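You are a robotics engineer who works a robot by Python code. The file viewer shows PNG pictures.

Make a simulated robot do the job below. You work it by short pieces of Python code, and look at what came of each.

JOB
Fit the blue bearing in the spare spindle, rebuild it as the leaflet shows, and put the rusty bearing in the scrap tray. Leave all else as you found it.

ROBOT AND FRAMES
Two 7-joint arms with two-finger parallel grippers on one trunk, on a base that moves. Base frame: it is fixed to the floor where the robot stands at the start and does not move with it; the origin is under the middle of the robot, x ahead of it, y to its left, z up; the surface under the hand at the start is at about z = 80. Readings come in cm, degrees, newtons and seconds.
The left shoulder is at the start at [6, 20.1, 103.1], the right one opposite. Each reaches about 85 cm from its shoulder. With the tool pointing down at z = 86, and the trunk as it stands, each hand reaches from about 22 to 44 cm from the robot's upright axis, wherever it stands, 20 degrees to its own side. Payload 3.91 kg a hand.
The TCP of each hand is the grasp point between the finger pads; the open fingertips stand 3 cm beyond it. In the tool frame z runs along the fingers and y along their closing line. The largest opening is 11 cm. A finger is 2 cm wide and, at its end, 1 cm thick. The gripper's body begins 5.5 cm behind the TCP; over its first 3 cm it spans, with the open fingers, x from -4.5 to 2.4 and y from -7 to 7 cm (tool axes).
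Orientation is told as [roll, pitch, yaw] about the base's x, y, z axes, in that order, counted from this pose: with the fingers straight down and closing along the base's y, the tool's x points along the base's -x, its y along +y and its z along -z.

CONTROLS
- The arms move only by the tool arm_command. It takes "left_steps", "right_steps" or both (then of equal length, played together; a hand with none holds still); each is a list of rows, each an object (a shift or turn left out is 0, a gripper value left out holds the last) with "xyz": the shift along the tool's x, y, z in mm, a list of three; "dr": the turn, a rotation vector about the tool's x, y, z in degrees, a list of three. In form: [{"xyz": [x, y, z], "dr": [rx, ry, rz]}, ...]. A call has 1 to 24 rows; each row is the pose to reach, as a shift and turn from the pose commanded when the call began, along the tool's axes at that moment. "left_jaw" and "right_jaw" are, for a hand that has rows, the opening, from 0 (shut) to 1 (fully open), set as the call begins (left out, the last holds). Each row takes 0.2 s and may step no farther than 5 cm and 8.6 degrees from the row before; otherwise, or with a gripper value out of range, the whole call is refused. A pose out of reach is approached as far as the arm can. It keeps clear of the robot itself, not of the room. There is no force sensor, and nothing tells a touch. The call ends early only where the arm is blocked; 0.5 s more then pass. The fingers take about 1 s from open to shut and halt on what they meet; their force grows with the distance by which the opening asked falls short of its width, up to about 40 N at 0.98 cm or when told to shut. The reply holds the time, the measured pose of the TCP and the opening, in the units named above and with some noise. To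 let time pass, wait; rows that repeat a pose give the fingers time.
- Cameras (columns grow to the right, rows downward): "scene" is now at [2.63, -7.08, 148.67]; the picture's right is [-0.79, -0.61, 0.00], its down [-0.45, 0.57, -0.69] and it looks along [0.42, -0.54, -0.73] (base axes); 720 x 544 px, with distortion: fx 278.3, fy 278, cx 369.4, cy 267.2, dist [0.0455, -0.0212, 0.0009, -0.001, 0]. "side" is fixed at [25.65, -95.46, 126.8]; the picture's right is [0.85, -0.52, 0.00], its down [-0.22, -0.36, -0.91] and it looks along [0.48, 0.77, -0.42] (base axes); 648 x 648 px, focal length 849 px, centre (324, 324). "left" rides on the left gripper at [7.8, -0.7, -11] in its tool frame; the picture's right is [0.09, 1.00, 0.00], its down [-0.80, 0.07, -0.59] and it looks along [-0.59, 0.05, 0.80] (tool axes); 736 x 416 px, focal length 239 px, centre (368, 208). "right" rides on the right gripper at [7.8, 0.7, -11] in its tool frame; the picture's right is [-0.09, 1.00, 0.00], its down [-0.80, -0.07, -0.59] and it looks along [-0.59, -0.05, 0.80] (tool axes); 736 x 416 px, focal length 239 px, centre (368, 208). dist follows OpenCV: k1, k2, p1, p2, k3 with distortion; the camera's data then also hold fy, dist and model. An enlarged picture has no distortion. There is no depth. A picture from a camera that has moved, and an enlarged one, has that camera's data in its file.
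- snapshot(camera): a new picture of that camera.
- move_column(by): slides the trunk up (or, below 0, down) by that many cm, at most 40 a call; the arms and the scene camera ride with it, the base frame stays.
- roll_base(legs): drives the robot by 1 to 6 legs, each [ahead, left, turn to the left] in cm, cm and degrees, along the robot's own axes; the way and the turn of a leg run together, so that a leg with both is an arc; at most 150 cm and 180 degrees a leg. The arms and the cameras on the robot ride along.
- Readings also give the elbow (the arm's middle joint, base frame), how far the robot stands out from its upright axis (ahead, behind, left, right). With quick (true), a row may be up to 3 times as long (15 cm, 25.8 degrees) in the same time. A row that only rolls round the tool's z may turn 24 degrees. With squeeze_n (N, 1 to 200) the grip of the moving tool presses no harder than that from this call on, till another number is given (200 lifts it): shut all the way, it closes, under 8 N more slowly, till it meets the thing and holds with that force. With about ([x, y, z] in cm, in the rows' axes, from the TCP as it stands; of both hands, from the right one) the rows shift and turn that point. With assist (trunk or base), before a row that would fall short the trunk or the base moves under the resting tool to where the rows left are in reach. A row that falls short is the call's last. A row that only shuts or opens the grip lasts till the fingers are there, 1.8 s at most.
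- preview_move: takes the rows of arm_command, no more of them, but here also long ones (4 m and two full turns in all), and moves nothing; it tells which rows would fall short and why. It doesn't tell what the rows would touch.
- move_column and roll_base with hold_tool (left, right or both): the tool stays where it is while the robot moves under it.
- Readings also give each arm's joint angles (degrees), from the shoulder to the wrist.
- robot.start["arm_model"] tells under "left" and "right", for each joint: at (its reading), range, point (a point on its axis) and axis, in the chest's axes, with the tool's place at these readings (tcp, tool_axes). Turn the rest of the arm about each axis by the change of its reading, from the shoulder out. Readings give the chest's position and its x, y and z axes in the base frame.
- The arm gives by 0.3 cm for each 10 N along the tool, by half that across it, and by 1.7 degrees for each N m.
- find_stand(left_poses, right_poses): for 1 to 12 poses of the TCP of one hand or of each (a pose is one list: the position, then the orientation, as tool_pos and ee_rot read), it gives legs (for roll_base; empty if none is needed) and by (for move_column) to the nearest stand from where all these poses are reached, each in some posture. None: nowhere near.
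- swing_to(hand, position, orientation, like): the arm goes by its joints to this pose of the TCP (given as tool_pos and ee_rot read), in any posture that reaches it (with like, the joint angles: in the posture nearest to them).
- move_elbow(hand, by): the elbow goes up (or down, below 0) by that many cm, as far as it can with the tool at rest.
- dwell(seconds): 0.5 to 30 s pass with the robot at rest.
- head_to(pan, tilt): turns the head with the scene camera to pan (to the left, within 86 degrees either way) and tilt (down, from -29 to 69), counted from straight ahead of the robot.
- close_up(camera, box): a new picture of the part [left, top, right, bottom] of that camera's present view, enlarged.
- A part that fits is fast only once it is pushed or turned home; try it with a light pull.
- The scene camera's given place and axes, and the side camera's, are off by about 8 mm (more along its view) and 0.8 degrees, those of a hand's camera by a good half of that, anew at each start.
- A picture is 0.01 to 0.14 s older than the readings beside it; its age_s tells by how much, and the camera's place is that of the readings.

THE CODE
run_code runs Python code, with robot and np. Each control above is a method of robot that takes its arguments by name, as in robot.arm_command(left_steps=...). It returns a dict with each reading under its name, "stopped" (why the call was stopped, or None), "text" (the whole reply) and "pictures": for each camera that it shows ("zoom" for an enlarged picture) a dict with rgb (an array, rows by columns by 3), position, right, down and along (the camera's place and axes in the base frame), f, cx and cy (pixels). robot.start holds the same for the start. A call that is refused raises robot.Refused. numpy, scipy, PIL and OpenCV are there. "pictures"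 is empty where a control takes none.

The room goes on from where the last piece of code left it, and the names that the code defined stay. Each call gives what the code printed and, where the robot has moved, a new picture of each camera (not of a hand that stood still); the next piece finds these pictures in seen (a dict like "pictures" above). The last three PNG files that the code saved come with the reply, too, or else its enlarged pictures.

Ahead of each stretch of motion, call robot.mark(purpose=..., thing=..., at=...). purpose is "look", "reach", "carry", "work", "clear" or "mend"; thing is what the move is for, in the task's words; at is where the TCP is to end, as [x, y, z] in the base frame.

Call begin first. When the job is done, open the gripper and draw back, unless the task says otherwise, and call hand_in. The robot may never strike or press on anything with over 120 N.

Request:
begin()

```text
The code runs in /workdir/runs/start0.
time_s: 0.0
left_tool_pos: [47.67, -7.55, 103.17]
left_ee_rot: [0.0, 0.0, 0.0]
left_grip_width: 11.01
left_joint angles: [-37.8, 47.0, 1.2, 67.8, -16.8, 78.4, 44.1]
left_elbow: [25.62, 13.73, 129.9]
right_tool_pos: [41.73, -46.64, 110.87]
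right_ee_rot: [0.1, 0.0, 0.1]
right_grip_width: 11.01
right_joint angles: [12.1, 13.1, -14.0, 72.3, -14.9, 86.2, -25.7]
right_elbow: [13.75, -32.75, 133.55]
trunk travel left (down, up): [-47.5, 11.5]
robot x, y, heading: [0.15, -0.23, -0.1]
stands out: [53.0, 28.7, 29.7, 53.6]
chest position: [0.17, -0.13, 103.08]
chest axes: [[1.0, 0.0, -0.0018], [0.0, 1.0, 0.0012], [0.0018, -0.0012, 1.0]]
head pan, tilt: [-52.2, 46.4]
at 0 s; pictures: scene, right, left, side
```

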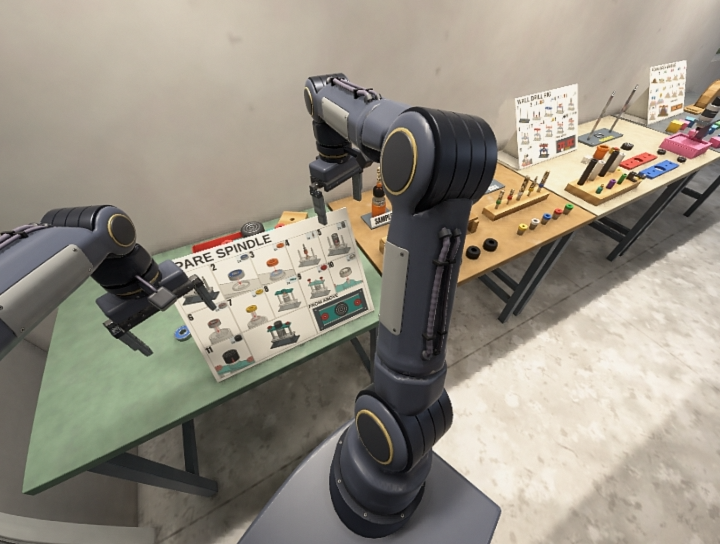

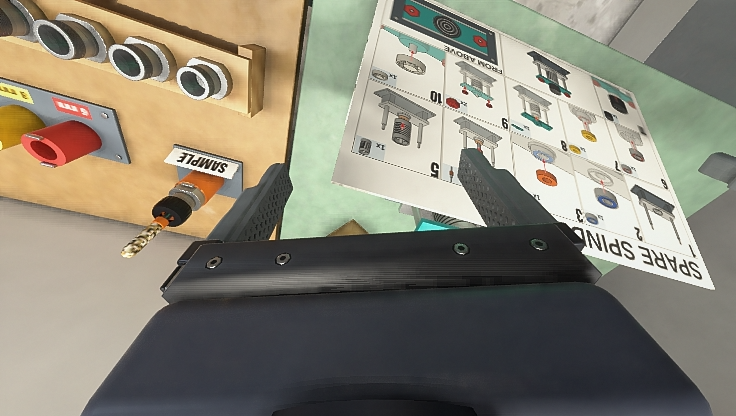

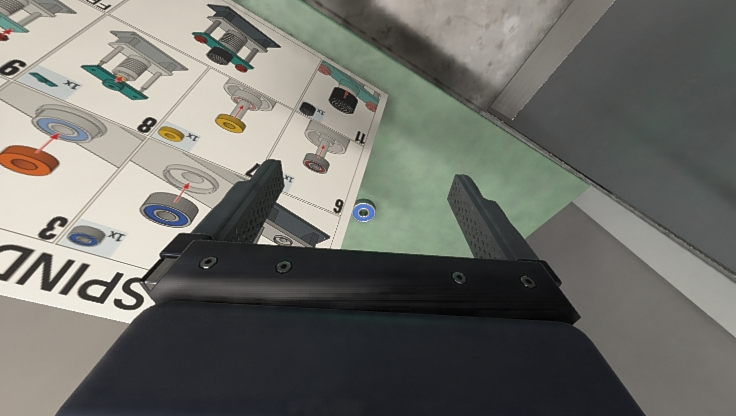

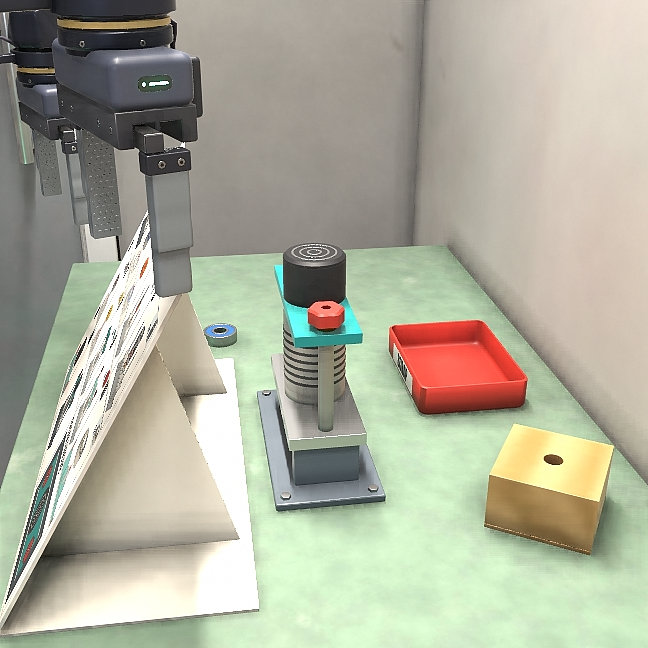

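```python
import numpy as np
from PIL import Image
print(robot.start.keys())
print(robot.start['arm_model'])
for k,v in robot.start['pictures'].items():
    print(k,{a:b for a,b in v.items() if a!='rgb'})
def save(r,name,key='zoom'):
    Image.fromarray(r['pictures'][key]['rgb']).save(name)
r=robot.close_up(camera='scene',box=[165,200,385,390]); save(r,'a.png'); print(r['text'])
r=robot.close_up(camera='right',box=[320,0,736,300]); Image.fromarray(r['pictures']['zoom']['rgb']).rotate(180).save('b.png')
r=robot.close_up(camera='left',box=[0,0,400,300]); Image.fromarray(r['pictures']['zoom']['rgb']).rotate(180).save('c.png')
```

```text
dict_keys(['stopped', 'text', 'time_s', 'left_tool_pos', 'left_ee_rot', 'left_grip_width', 'left_joint angles', 'left_elbow', 'right_tool_pos', 'right_ee_rot', 'right_grip_width', 'right_joint angles', 'right_elbow', 'trunk travel left (down, up)', 'robot x, y, heading', 'stands out', 'chest position', 'chest axes', 'head pan, tilt', 'pictures', 'arm_model'])
{'left': {'at': [-37.84, 47.0, 1.19, 67.84, -16.75, 78.44, 44.06], 'range': [[-129.0, 129.0], [-84.0, 118.0], [-147.0, 147.0], [2.0, 152.0], [-164.0, 164.0], [-115.0, 115.0], [-172.0, 172.0]], 'point': [[5.84, 14.73, -15.1], [5.81, 20.27, 0.01], [11.65, 18.38, 8.08], [25.28, 13.96, 26.91], [32.32, 7.16, 24.95], [47.28, -7.3, 20.78], [47.31, -7.32, 13.78]], 'axis': [[-0.0017, 0.3441, 0.939], [0.614, 0.7415, -0.2706], [-0.5761, 0.1867, -0.7958], [0.6251, 0.728, -0.2817], [-0.7051, 0.6814, 0.1963], [0.6951, 0.719, 0.0009], [-0.0037, 0.0023, 1.0]], 'slides': [False, False, False, False, False, False, False], 'tcp': [47.36, -7.35, 0.28], 'tool_axes': [[-1.0, -0.0005, -0.0037], [-0.0005, 1.0, -0.0023], [0.0037, -0.0023, -1.0]]}, 'right': {'at': [12.13, 13.07, -13.97, 72.28, -14.9, 86.22, -25.67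], 'range': [[-129.0, 129.0], [-84.0, 118.0], [-147.0, 147.0], [2.0, 152.0], [-164.0, 164.0], [-115.0, 115.0], [-172.0, 172.0]], 'point': [[5.84, -14.51, -15.07], [5.81, -20.01, 0.06], [8.04, -23.84, 9.18], [13.23, -32.77, 30.47], [22.21, -37.09, 29.84], [41.29, -46.27, 28.51], [41.31, -46.28, 21.51]], 'axis': [[0.0017, 0.3417, -0.9398], [0.2095, 0.9188, 0.3345], [0.2195, -0.3775, 0.8996], [0.4333, 0.8639, 0.2568], [0.8994, -0.4325, -0.0627], [0.4334, 0.9012, 0.0001], [0.003, -0.0013, -1.0]], 'slides': [False, False, False, False, False, False, False], 'tcp': [41.35, -46.29, 8.01], 'tool_axes': [[-1.0, 0.0001, -0.003], [0.0002, 1.0, -0.0013], [0.003, -0.0013, -1.0]]}}
scene {'position': array([  2.63,  -7.08, 148.67]), 'right': array([-7.897e-01, -6.135e-01,  7.000e-04]), 'down': array([-0.4458,  0.573 , -0.6877]), 'along': array([ 0.4215, -0.5434, -0.726 ]), 'f': 278.3, 'cx': 369.4, 'cy': 267.2, 'fy': 278.0, 'dist': array([ 0.0455, -0.0212,  0.0009, -0.001 ,  0.    ]), 'model': 'radial', 'age_s': 0.041}
right {'position': array([ 33.94, -45.95, 121.82]), 'right': array([8.89e-02, 9.96e-01, 9.00e-04]), 'down': array([ 0.8007, -0.072 ,  0.5946]), 'along': array([ 0.5924, -0.0522, -0.804 ]), 'f': 238.6, 'cx': 368.0, 'cy': 208.0, 'age_s': 0.029}
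left {'position': array([ 39.93,  -8.3 , 113.89]), 'right': array([-0.0886,  0.9961, -0.    ]), 'down': array([0.8008, 0.0712, 0.5946]), 'along': array([ 0.5924,  0.0527, -0.804 ]), 'f': 238.6, 'cx': 368.0, 'cy': 208.0, 'age_s': 0.037}
side {'position': array([ 25.65, -95.46, 126.8 ]), 'right': array([ 0.8513, -0.5247,  0.    ]), 'down': array([-0.22  , -0.357 , -0.9078]), 'along': array([ 0.4764,  0.7728, -0.4193]), 'f': 848.6, 'cx': 324.0, 'cy': 324.0, 'age_s': 0.04}
2.89 times; it has an f, cx and cy of its own
at 0 s; pictures: a.png, b.png, c.png
```

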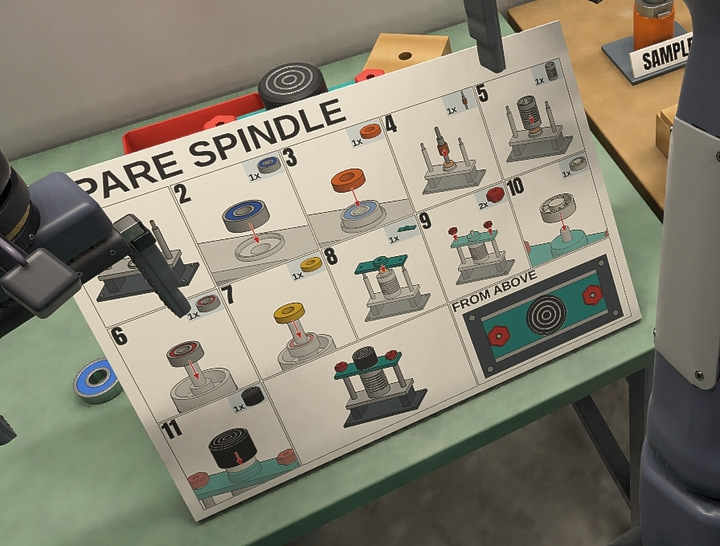

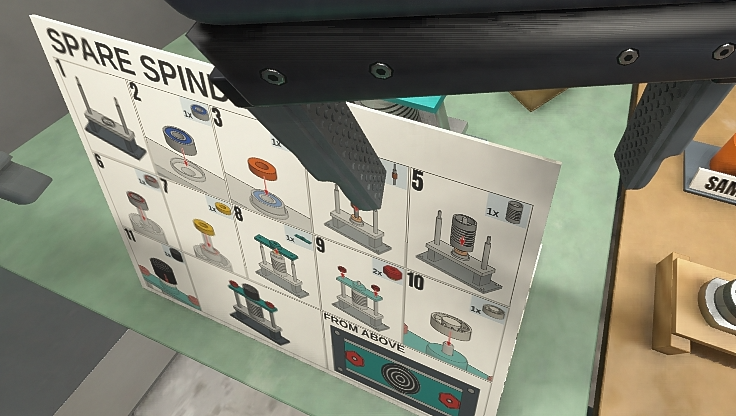

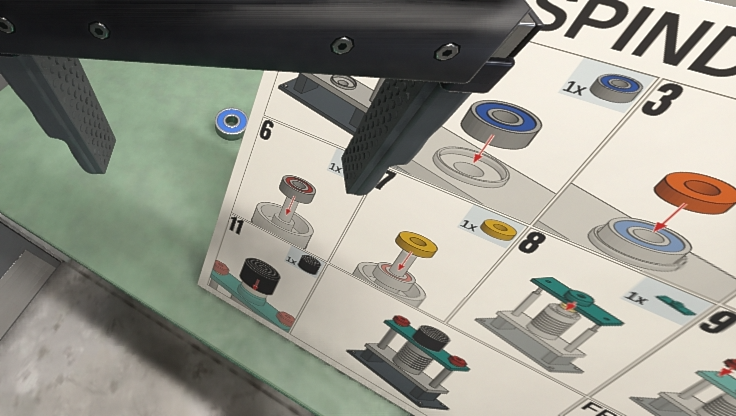

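```python
def zoom(cam,box,name,rot=0):
    r=robot.close_up(camera=cam,box=box)
    im=Image.fromarray(r['pictures']['zoom']['rgb'])
    if rot: im=im.rotate(rot,expand=True)
    im.save(name); 
    return r['pictures']['zoom']
zoom('scene',[245,215,365,305],'a.png');
zoom('scene',[185,270,305,365],'b.png');
zoom('scene',[250,260,370,350],'c.png');
```

```text
at 0 s; pictures: a.png, b.png, c.png
```

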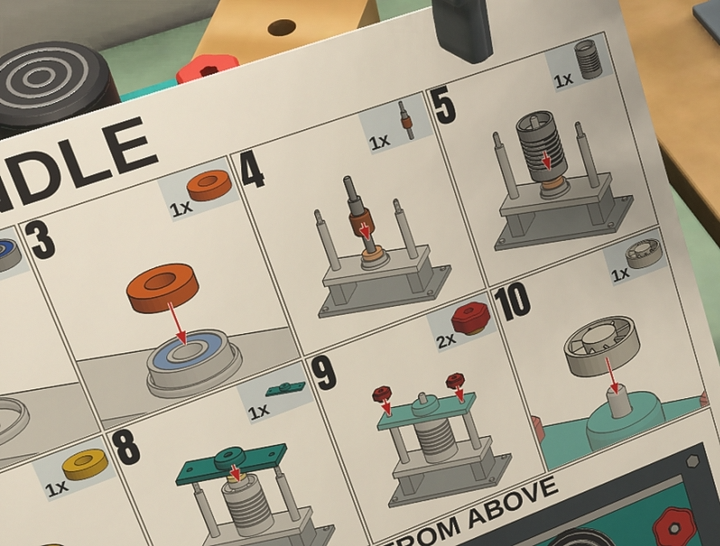

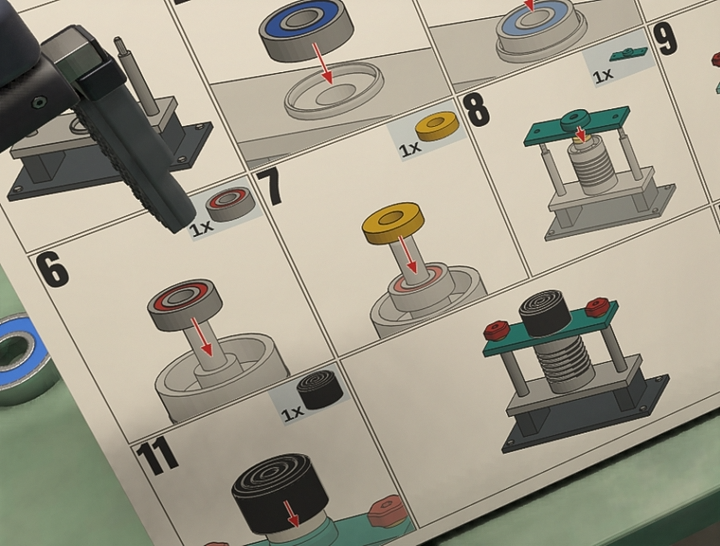

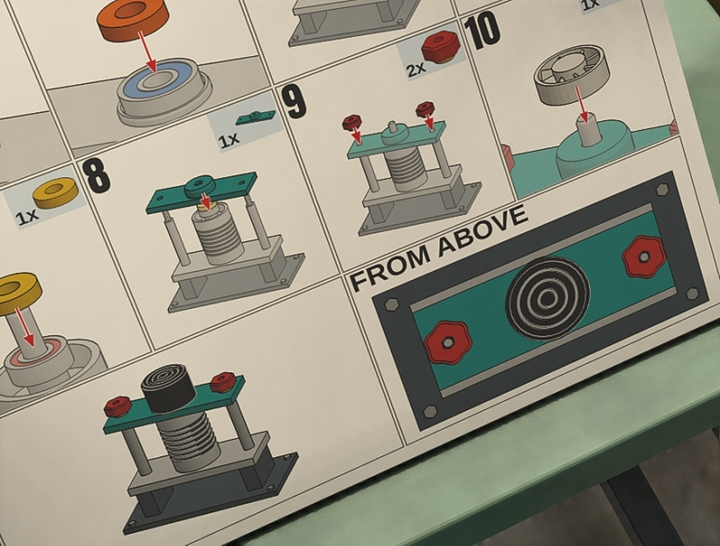

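```python
zoom('side',[240,220,410,390],'a.png');
zoom('side',[230,340,410,520],'b.png');
zoom('right',[340,70,530,200],'c.png',180);
```

```text
at 0 s; pictures: a.png, b.png, c.png
```

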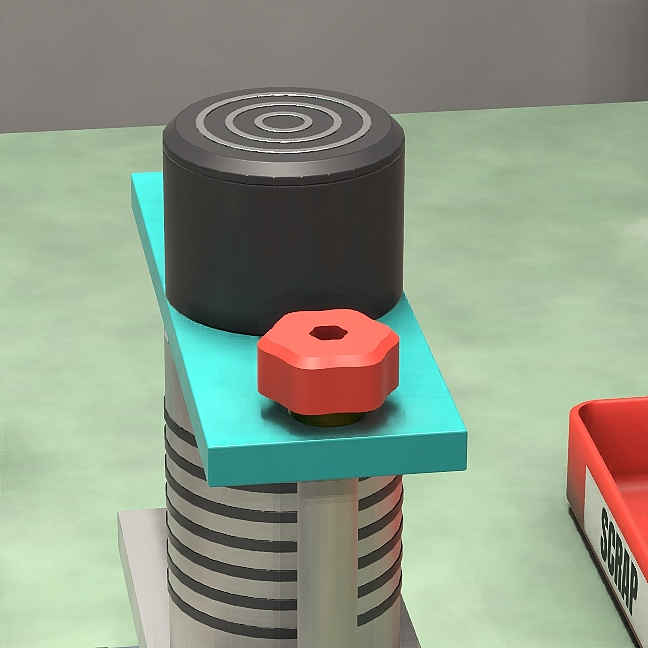

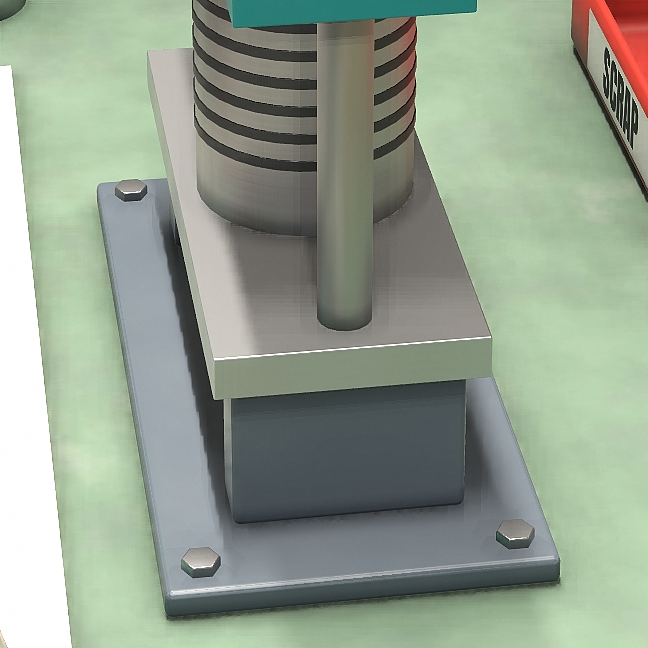

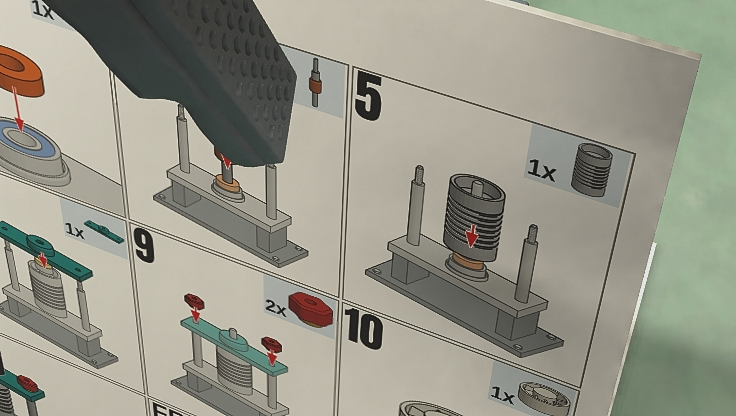

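```python
import cv2
from scipy.spatial.transform import Rotation as Rot
np.set_printoptions(precision=2,suppress=True,linewidth=160)
def ray(p,u,v):
    fy=p.get('fy',p['f'])
    if 'dist' in p and p['dist'] is not None and np.any(p['dist']):
        K=np.array([[p['f'],0,p['cx']],[0,fy,p['cy']],[0,0,1]])
        x,y=cv2.undistortPoints(np.array([[[u,v]]],float),K,np.array(p['dist']))[0,0]
    else:
        x=(u-p['cx'])/p['f']; y=(v-p['cy'])/fy
    d=x*np.array(p['right'])+y*np.array(p['down'])+np.array(p['along'])
    return np.array(p['position'],float),d/np.linalg.norm(d)
def onz(p,u,v,z):
    o,d=ray(p,u,v); return o+d*(z-o[2])/d[2]
def proj(p,X):
    X=np.atleast_2d(X)-np.array(p['position'])
    c=np.stack([X@p['right'],X@p['down'],X@p['along']],1)
    x=c[:,0]/c[:,2]; y=c[:,1]/c[:,2]
    if 'dist' in p and p['dist'] is not None and np.any(p['dist']):
        k1,k2,p1,p2,k3=p['dist']; r2=x*x+y*y; f=1+k1*r2+k2*r2*r2+k3*r2**3
        x,y=x*f+2*p1*x*y+p2*(r2+2*x*x), y*f+p1*(r2+2*y*y)+2*p2*x*y
    return np.stack([p['cx']+p['f']*x,p['cy']+p.get('fy',p['f'])*y],1).squeeze()
def tri(*obs):
    A=np.zeros((3,3));b=np.zeros(3);rs=[]
    for p,u,v in obs:
        o,d=ray(p,u,v); M=np.eye(3)-np.outer(d,d);A+=M;b+=M@o;rs.append((o,M))
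    X=np.linalg.solve(A,b)
    return X,[round(float(np.linalg.norm(M@(X-o))),2) for o,M in rs]
S0=robot.start['pictures']
zs=zoom('scene',[185,195,325,275],'a.png'); print({a:b for a,b in zs.items() if a!='rgb'},zs['rgb'].shape)
zd=zoom('side',[380,300,630,560],'b.png'); print({a:b for a,b in zd.items() if a!='rgb'},zd['rgb'].shape)
zb=zoom('side',[165,280,275,390],'c.png')
```

```text
{'position': array([  2.63,  -7.08, 148.67]), 'right': array([-0.79, -0.61,  0.  ]), 'down': array([-0.45,  0.57, -0.69]), 'along': array([ 0.42, -0.54, -0.73]), 'f': 1462.5, 'cx': 952.1, 'cy': 441.9, 'age_s': 0.041} (546, 720, 3)
{'position': array([ 25.65, -95.46, 126.8 ]), 'right': array([ 0.85, -0.52,  0.  ]), 'down': array([-0.22, -0.36, -0.91]), 'along': array([ 0.48,  0.77, -0.42]), 'f': 2115.0, 'cx': -127.1, 'cy': 59.8, 'age_s': 0.04} (648, 648, 3)
at 0 s; pictures: a.png, b.png, c.png
```

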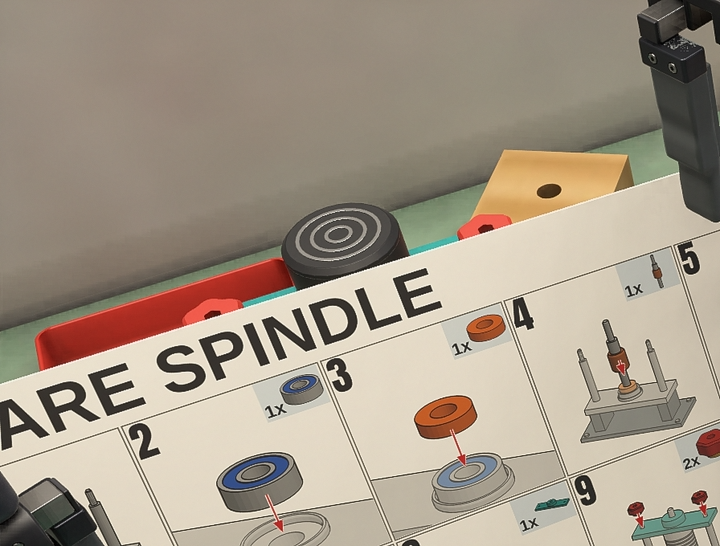

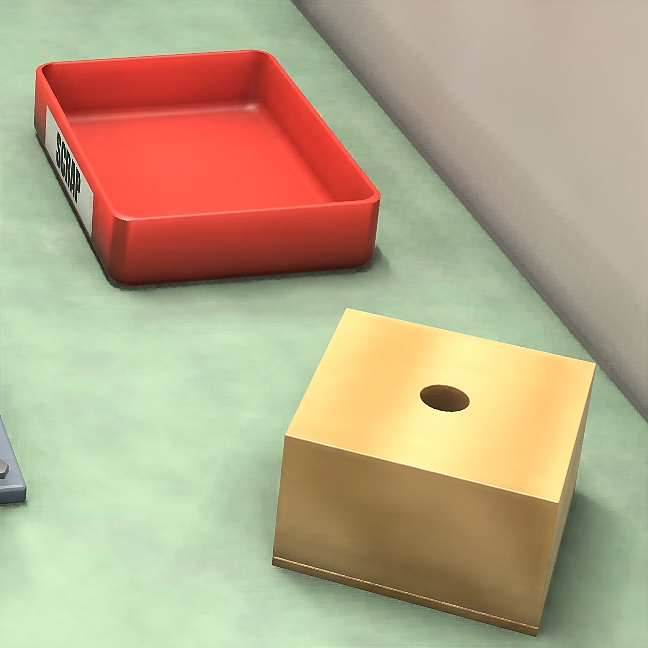

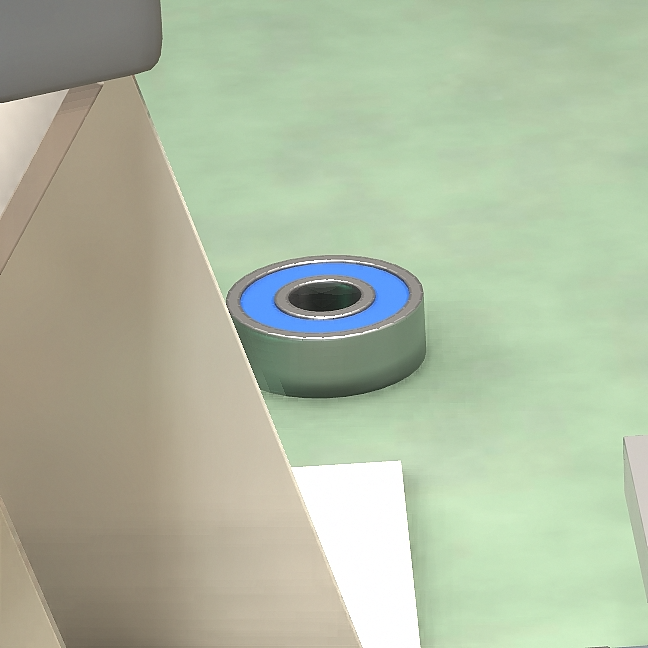

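```python
zt=zoom('side',[240,220,410,390],'a.png');
sd=S0['side']; sc=S0['scene']
print('cap top',tri((zs,338,234),(zt,283,122)))
print('knob near',tri((zs,485,227),(zt,328,332)))
print('block hole',tri((zs,549,191),(zd,444,398)))
print('block corners',tri((zs,505,150),(zd,596,364)), tri((zs,628,155),(zd,559,502)))
zl=zoom('left',[334,180,394,240],'b.png')
zsb=zoom('scene',[160,312,210,352],'c.png')
print(zl['rgb'].shape,zsb['rgb'].shape)
```

```text
cap top (array([ 62.77, -34.3 , 101.48]), [0.71, 0.71])
knob near (array([ 59.99, -40.84,  99.21]), [0.73, 0.73])
block hole (array([ 73.99, -54.51,  87.08]), [0.72, 0.72])
block corners (array([ 80.03, -55.75,  87.1 ]), [0.75, 0.75]) (array([ 72.67, -60.67,  87.19]), [0.7, 0.7])
(416, 736, 3) (546, 720, 3)
at 0 s; pictures: a.png, b.png, c.png
```

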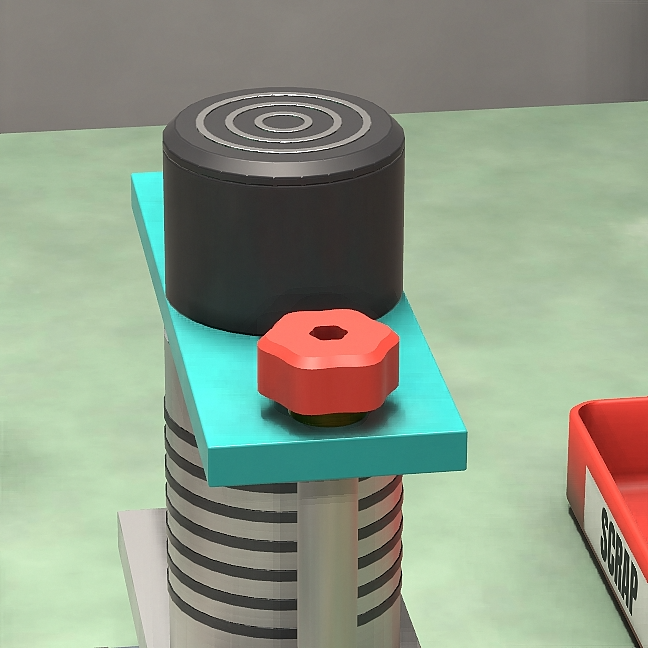

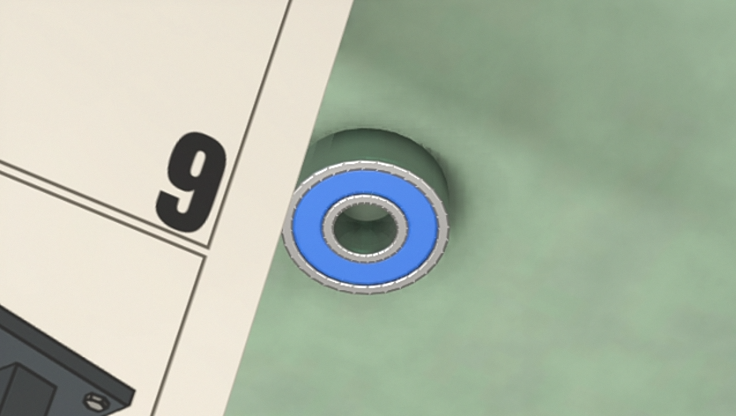

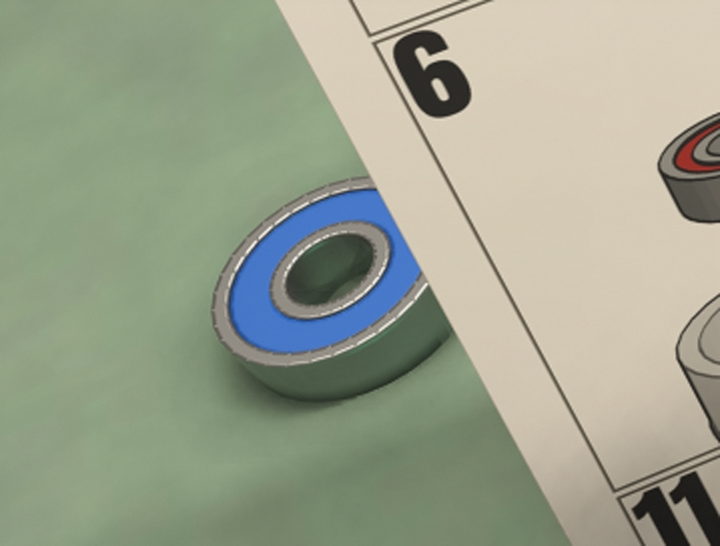

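```python
print('bearing',tri((zl,365,228),(zsb,331,271),(zb,325,297)))
print('bearing',tri((zl,365,228),(zb,325,297)),tri((zl,365,228),(zsb,331,271)),tri((zsb,331,271),(zb,325,297)))
for z in (80,81):
  print('z',z)
  for n,(u,v) in dict(tblFL=(73,263),tblFR=(447,245),wall=(648,490),tblL=(0,490),standNear=(258,609),standFar=(233,359),standNL=(0,634),baseNL=(276,510),baseNR=(385,501),baseFL=(257,395),trayNL=(421,414),trayNR=(526,406),trayFL=(390,355),blockA=(485,526),blockB=(591,554)).items():
    print(n,onz(sd,u,v,z))
for n,(u,v) in dict(tblA=(23,491),tblB=(60,303),tblC=(378,327),lfBL=(219,382),lfBR=(377,321)).items():
    print(n,onz(sc,u,v,80))
print('leaflet top right', tri((sc,346,208),(S0['right'],330,181)))
print('leaflet top left', tri((S0['right'],714,289),(sd,148,211)))
```

```text
bearing (array([64.94, -7.35, 82.07]), [0.62, 0.81, 0.31])
bearing (array([64.97, -6.84, 81.5 ]), [0.05, 0.05]) (array([57.24, -7.49, 91.3 ]), [0.22, 0.22]) (array([64.93, -7.8 , 82.37]), [0.49, 0.49])
z 80
tblFL [57.43 30.6  80.  ]
tblFR [112.36   6.58  80.  ]
wall [ 85.11 -56.05  80.  ]
tblL [ 34.14 -24.63  80.  ]
standNear [ 47.38 -50.63  80.  ]
standFar [ 64.18 -12.02  80.  ]
standNL [ 30.08 -42.94  80.  ]
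baseNL [ 54.42 -40.64  80.  ]
baseNR [ 63.46 -44.66  80.  ]
baseFL [ 62.58 -21.34  80.  ]
trayNL [ 75.61 -34.19  80.  ]
trayNR [ 86.37 -38.84  80.  ]
trayFL [ 80.94 -21.1   80.  ]
blockA [ 68.78 -52.13  80.  ]
blockB [ 73.81 -59.52  80.  ]
z 81
tblFL [56.75 27.91 81.  ]
tblFR [110.5   4.4  81. ]
wall [ 83.84 -56.89  81.  ]
tblL [ 33.96 -26.15  81.  ]
standNear [ 46.92 -51.59  81.  ]
standFar [ 63.36 -13.8   81.  ]
standNL [ 29.98 -44.06  81.  ]
baseNL [ 53.8  -41.81  81.  ]
baseNR [ 62.65 -45.75  81.  ]
baseFL [ 61.79 -22.92  81.  ]
trayNL [ 74.54 -35.5   81.  ]
trayNR [ 85.07 -40.05  81.  ]
trayFL [ 79.76 -22.69  81.  ]
blockA [ 67.86 -53.06  81.  ]
blockB [ 72.78 -60.29  81.  ]
tblA [58.69 29.25 80.  ]
tblB [105.8    9.12  80.  ]
tblC [ 26.33 -41.62  80.  ]
lfBL [47.71 -6.1  80.  ]
lfBR [ 27.73 -43.02  80.  ]
leaflet top right (array([ 41.41, -48.64, 109.44]), [0.53, 0.53])
leaflet top left (array([ 54.21, -17.24, 105.4 ]), [3.73, 3.73])
at 0 s; pictures: none, as the robot has not moved
```

```python
a=np.radians(-24.3)
E2=np.array([np.cos(a),np.sin(a),0]); E1=np.array([-np.sin(a),np.cos(a),0]); EZ=np.array([0,0,1.])
def T(X): X=np.array(X,float); return np.array([X@E2,X@E1,X[2]])   # depth, left, z
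def B(d,l,z): return d*E2+l*E1+z*EZ
for n,(u,v) in dict(leg1=(217,494),leg1b=(195,480),leg2=(372,378),leg3=(505,318),leg4=(520,310)).items():
    print(n,T(onz(sc,u,v,0)))
for z in (20,25,30,35,40): print('basecorner',z,onz(sc,501,510,z),onz(sc,355,420,z),onz(sc,240,540,z))
zoom('side',[100,170,260,330],'a.png')
zoom('scene',[0,330,290,544],'b.png')
zoom('scene',[230,330,520,544],'c.png')
P=lambda d,l,z,yaw=-24.3:[*B(d,l,z),0,0,yaw]
for hand in ('right_poses','left_poses'):
    for ps in ([P(71.3,-6,84),P(71.3,-6,108),P(62,20,83)],[P(71.3,-6,84),P(71.3,-6,108),P(62,20,83),P(90,-20,95),P(87,5,86)]):
        r=robot.find_stand(**{hand:ps}); print(hand,r['text'] if isinstance(r,dict) else r)
```

```text
leg1 [45.83 43.48  0.  ]
leg1b [55.04 50.98  0.  ]
leg2 [ 57.36 -34.59   0.  ]
leg3 [  51.87 -125.6     0.  ]
leg4 [  51.88 -138.56    0.  ]
basecorner 20 [-29.09 -40.36  20.  ] [ 28.36 -30.66  20.  ] [35.45 19.03 20.  ]
basecorner 25 [-27.86 -39.07  25.  ] [ 27.36 -29.74  25.  ] [34.17 18.02 25.  ]
basecorner 30 [-26.63 -37.77  30.  ] [ 26.36 -28.82  30.  ] [32.9 17.  30. ]
basecorner 35 [-25.39 -36.48  35.  ] [ 25.36 -27.91  35.  ] [31.62 15.99 35.  ]
basecorner 40 [-24.16 -35.19  40.  ] [ 24.36 -26.99  40.  ] [30.34 14.98 40.  ]
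right_poses legs: [[7.5, 0.0, 0.0], [0.0, 0.0, 15.0]]
by: 10.0
right_poses legs: [[37.5, -7.5, 0.0]]
by: -20.0
left_poses legs: [[15.0, -15.0, 0.0], [0.0, 0.0, -30.0]]
by: 10.0
left_poses legs: [[15.0, -7.5, 0.0], [0.0, 0.0, -90.0]]
by: 10.0
at 0 s; pictures: scene, side, a.png, b.png, c.png
```

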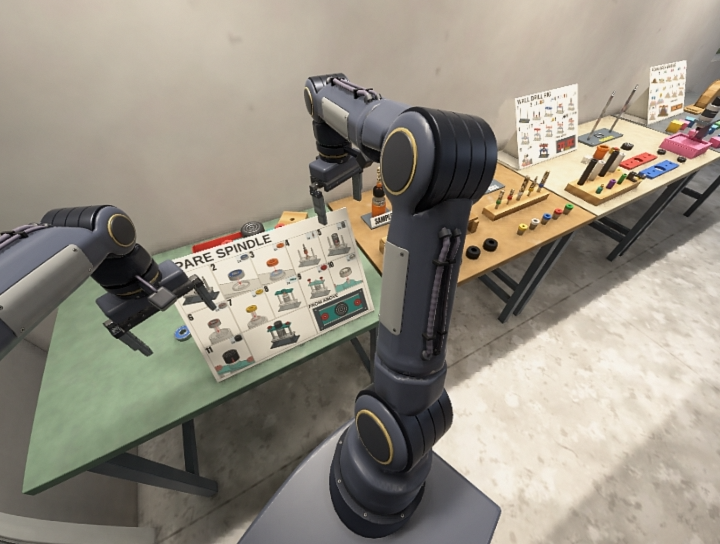

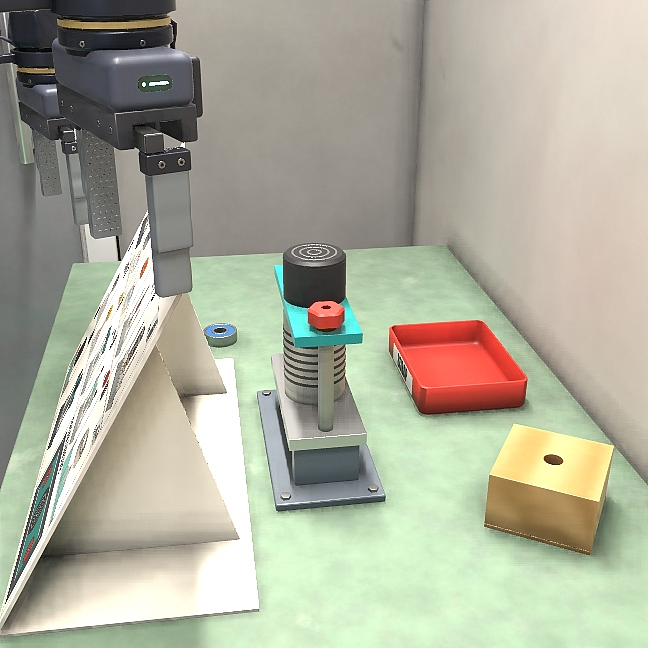

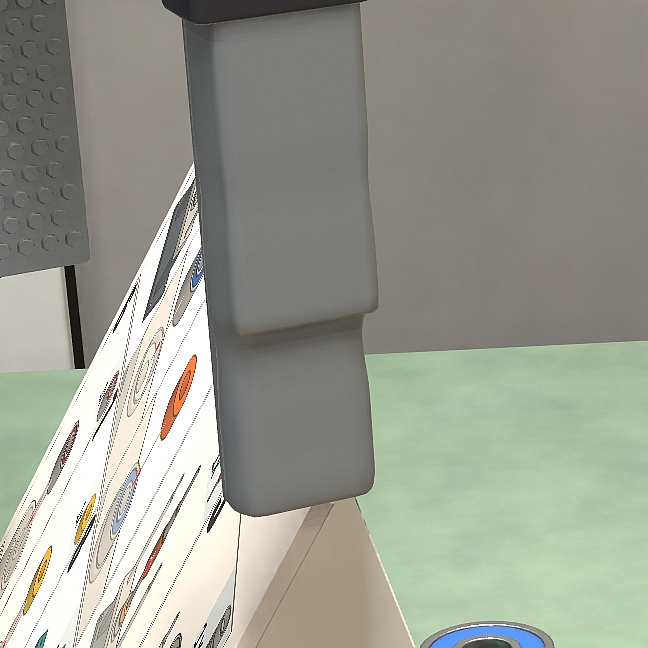

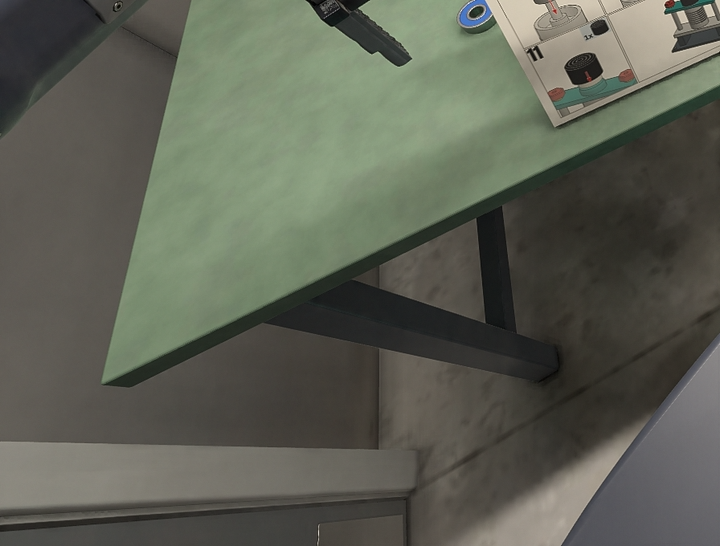

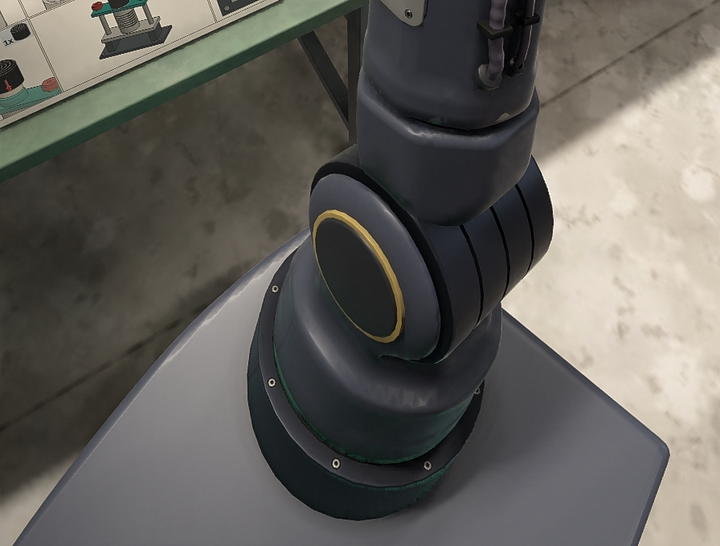

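```python
from scipy.optimize import least_squares
AM=robot.start['arm_model']
def fk(h,q,full=False):
    m=AM[h]; R=np.eye(3); t=np.zeros(3); pts=[]
    for i in range(7):
        p=np.array(m['point'][i]); ax=np.array(m['axis'][i]); ax=ax/np.linalg.norm(ax)
        pts.append(R@p+t)
        Ri=Rot.from_rotvec(ax*np.radians(q[i]-m['at'][i])).as_matrix()
        t=t+R@(p-Ri@p); R=R@Ri
    X=R@np.array(m['tcp'])+t; Rt=R@np.array(m['tool_axes']).T
    return (X,Rt,pts) if full else (X,Rt)
R0=np.diag([-1.,1,-1])
def Rrpy(r,p,y): return Rot.from_euler('xyz',[r,p,y],degrees=True).as_matrix()@R0
def ik(h,X,R,q0,w=0.002):
    rg=np.array(AM[h]['range'],float)
    def f(q):
        x,r=fk(h,q); return np.r_[x-X,Rot.from_matrix(r@R.T).as_rotvec()*30,w*(q-q0)]
    s=least_squares(f,np.clip(q0,rg[:,0]+3.1,rg[:,1]-3.1),bounds=(rg[:,0]+3,rg[:,1]-3))
    return s.x,np.linalg.norm(s.fun[:6])
for z in (88,90,92): print('chest corner',z,onz(sc,501,510,z),onz(sc,355,420,z),onz(sc,240,540,z),onz(sc,300,462,z))
qR=np.array(AM['right']['at']); qL=np.array(AM['left']['at'])
for dz in (-20,-10,0,10):
  for z in (83,95,110):
    out=[]
    for x in range(30,80,4):
        q,e=ik('right',np.array([x,-20,z-103.1-dz]),Rrpy(0,0,0),qR)
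        out.append(f"{x}:{'ok' if e<.1 else '--'}")
    print(dz,z,' '.join(out))
```

```text
chest corner 88 [-12.33 -22.77  88.  ] [ 14.76 -18.2   88.  ] [18.1   5.23 88.  ] [18.23 -7.1  88.  ]
chest corner 90 [-11.83 -22.25  90.  ] [ 14.36 -17.83  90.  ] [17.59  4.83 90.  ] [17.71 -7.1  90.  ]
chest corner 92 [-11.34 -21.74  92.  ] [ 13.96 -17.46  92.  ] [17.08  4.42 92.  ] [17.2  -7.09 92.  ]
-20 83 30:ok 34:ok 38:ok 42:ok 46:ok 50:ok 54:ok 58:ok 62:ok 66:ok 70:-- 74:-- 78:--
-20 95 30:ok 34:ok 38:ok 42:ok 46:ok 50:ok 54:ok 58:ok 62:-- 66:-- 70:-- 74:-- 78:--
-20 110 30:-- 34:-- 38:-- 42:-- 46:-- 50:-- 54:-- 58:-- 62:-- 66:-- 70:-- 74:-- 78:--
-10 83 30:ok 34:ok 38:ok 42:ok 46:ok 50:ok 54:ok 58:ok 62:ok 66:ok 70:ok 74:-- 78:--
-10 95 30:ok 34:ok 38:ok 42:ok 46:ok 50:ok 54:ok 58:ok 62:ok 66:ok 70:-- 74:-- 78:--
-10 110 30:ok 34:ok 38:ok 42:ok 46:ok 50:ok 54:ok 58:-- 62:-- 66:-- 70:-- 74:-- 78:--
0 83 30:ok 34:ok 38:ok 42:ok 46:ok 50:ok 54:ok 58:ok 62:ok 66:ok 70:ok 74:-- 78:--
0 95 30:ok 34:ok 38:ok 42:ok 46:ok 50:ok 54:ok 58:ok 62:ok 66:ok 70:-- 74:-- 78:--
0 110 30:ok 34:ok 38:ok 42:ok 46:ok 50:ok 54:ok 58:ok 62:ok 66:-- 70:-- 74:-- 78:--
10 83 30:ok 34:ok 38:ok 42:ok 46:ok 50:ok 54:ok 58:ok 62:ok 66:ok 70:ok 74:-- 78:--
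10 95 30:ok 34:ok 38:ok 42:ok 46:ok 50:ok 54:ok 58:ok 62:ok 66:ok 70:ok 74:-- 78:--
10 110 30:ok 34:ok 38:ok 42:ok 46:ok 50:ok 54:ok 58:ok 62:ok 66:ok 70:-- 74:-- 78:--
at 0 s; pictures: none, as the robot has not moved
```

```python
rc=S0['right']; lc=S0['left']
def onplane(p,u,v,n,c):
    o,d=ray(p,u,v); return o+d*(c-o@n)/(d@n)
print('table right end',T(onz(rc,308,10,80)),T(onz(rc,280,235,80)))
print('leaflet TR', T(onplane(rc,330,181,E1,-28.1)), T(onplane(sc,346,208,E1,-28.1)),'TL',T(onplane(rc,714,289,E1,13.7)))
print('leaflet TL from left cam',T(onplane(lc,345,243,E1,13.7)),T(onplane(lc,388,92,E1,13.7)))
print('leg top',T(onplane(sc,100,466,E1,43.5)),T(onplane(sc,130,455,E1,43.5)))
print('brace if in end frame',T(onplane(sc,190,470,E1,45)),T(onplane(sc,187,420,E1,45)))
print('brace if in front frame',T(onplane(sc,190,470,E2,48)),T(onplane(sc,187,420,E2,48)))
print('right brace end frame',T(onplane(sc,353,340,E1,-37)),T(onplane(sc,370,372,E1,-37)),T(onplane(sc,373,335,E1,-37)))
print('right brace front frame',T(onplane(sc,353,340,E2,48)),T(onplane(sc,370,372,E2,48)),T(onplane(sc,373,335,E2,48)))
print('door foot',T(onz(sc,160,537,0)),T(onz(sc,140,520,0)))
zoom('right',[365,85,435,140],'a.png',180);
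zoom('scene',[470,180,720,370],'b.png');
zoom('left',[260,0,736,260],'c.png',180);
```

```text
table right end [ 50.29 -36.3   80.  ] [ 93.45 -34.85  80.  ]
leaflet TR [ 43.63 -28.1  132.08] [ 61.01 -28.1  107.44] TL [ 58.45  13.7  106.71]
leaflet TL from left cam [ 51.96  13.7  100.85] [43.62 13.7  83.37]
leg top [44.63 43.5  69.84] [49.36 43.5  58.72]
brace if in end frame [52.67 45.   19.39] [71.89 45.   18.97]
brace if in front frame [48.   40.04 32.13] [48.   26.93 65.51]
right brace end frame [ 86.77 -37.    -9.03] [ 64.13 -37.    -9.24] [ 61.49 -37.    36.07]
right brace front frame [ 48.   -21.95  66.03] [ 48.   -28.33  34.06] [ 48.   -29.41  63.11]
door foot [42.34 64.43  0.  ] [51.39 71.22  0.  ]
at 0 s; pictures: a.png, b.png, c.png
```

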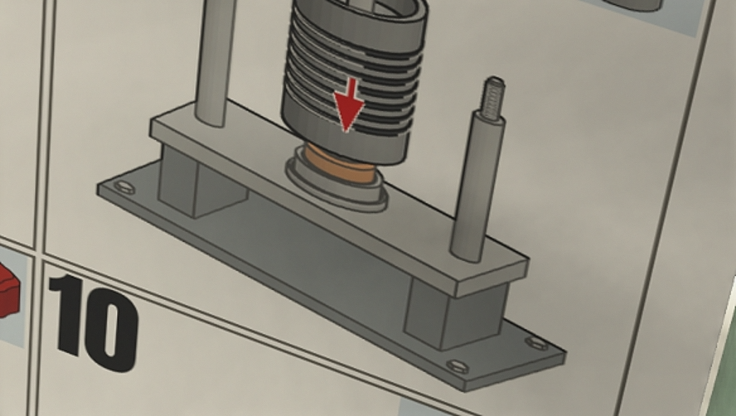

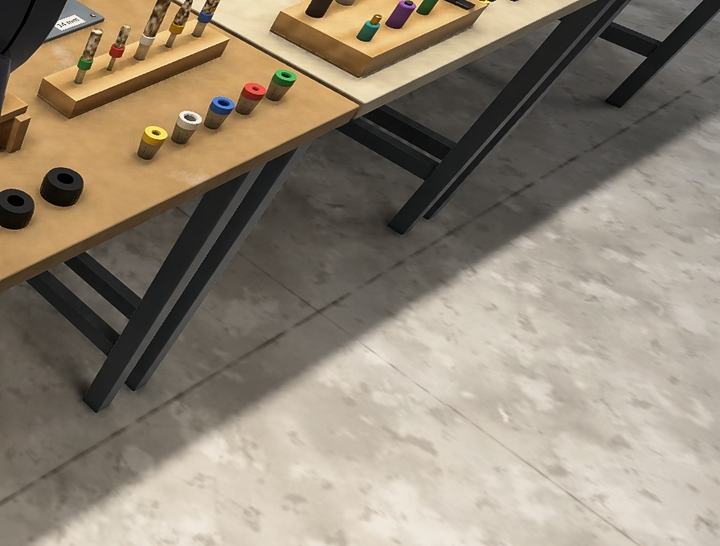

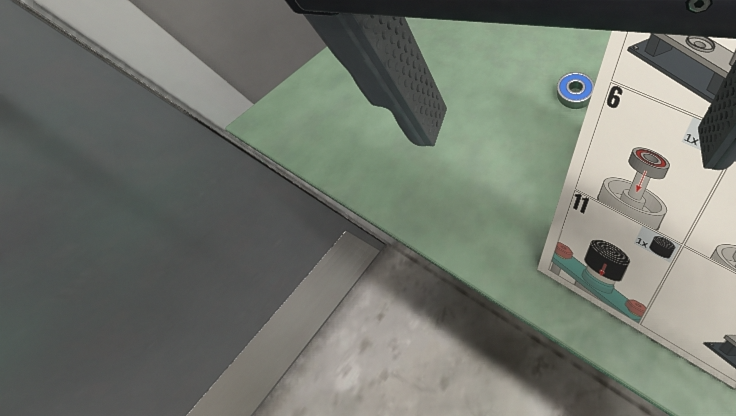

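```python
zh=zoom('scene',[60,190,230,370],'a.png')
zh2=zoom('side',[0,0,240,240],'b.png')
zh3=zoom('scene',[280,65,420,230],'c.png')
L=np.array(robot.start['left_tool_pos'])
print(proj(zh,[L, S0['left']['position'], L+[0,0,5.5],L+[0,0,11],L+[0,0,20.5]]))
Rr=np.array(robot.start['right_tool_pos'])
print(proj(zh3,[Rr, S0['right']['position'], Rr+[0,0,5.5],Rr+[0,0,11],Rr+[0,0,20.5]]), zh['f'],zh3['f'])
print(proj(zh2,[Rr, S0['right']['position'], Rr+[0,0,5.5],Rr+[0,0,11],Rr+[0,0,20.5]]), zh2['f'])
```

```text
[[456.11 414.19]
 [443.64 370.48]
 [408.33 361.92]
 [351.93 300.22]
 [226.13 162.61]]
[[329.44 468.99]
 [408.86 361.59]
 [323.32 398.13]
 [316.34 317.41]
 [301.71 147.95]] 856.5 937.5
[[ 349.97  588.55]
 [-103.8   100.11]
 [ 325.64  345.4 ]
 [ 298.96   78.61]
 [ 246.19 -448.88]] 2291.2
at 0 s; pictures: a.png, b.png, c.png
```

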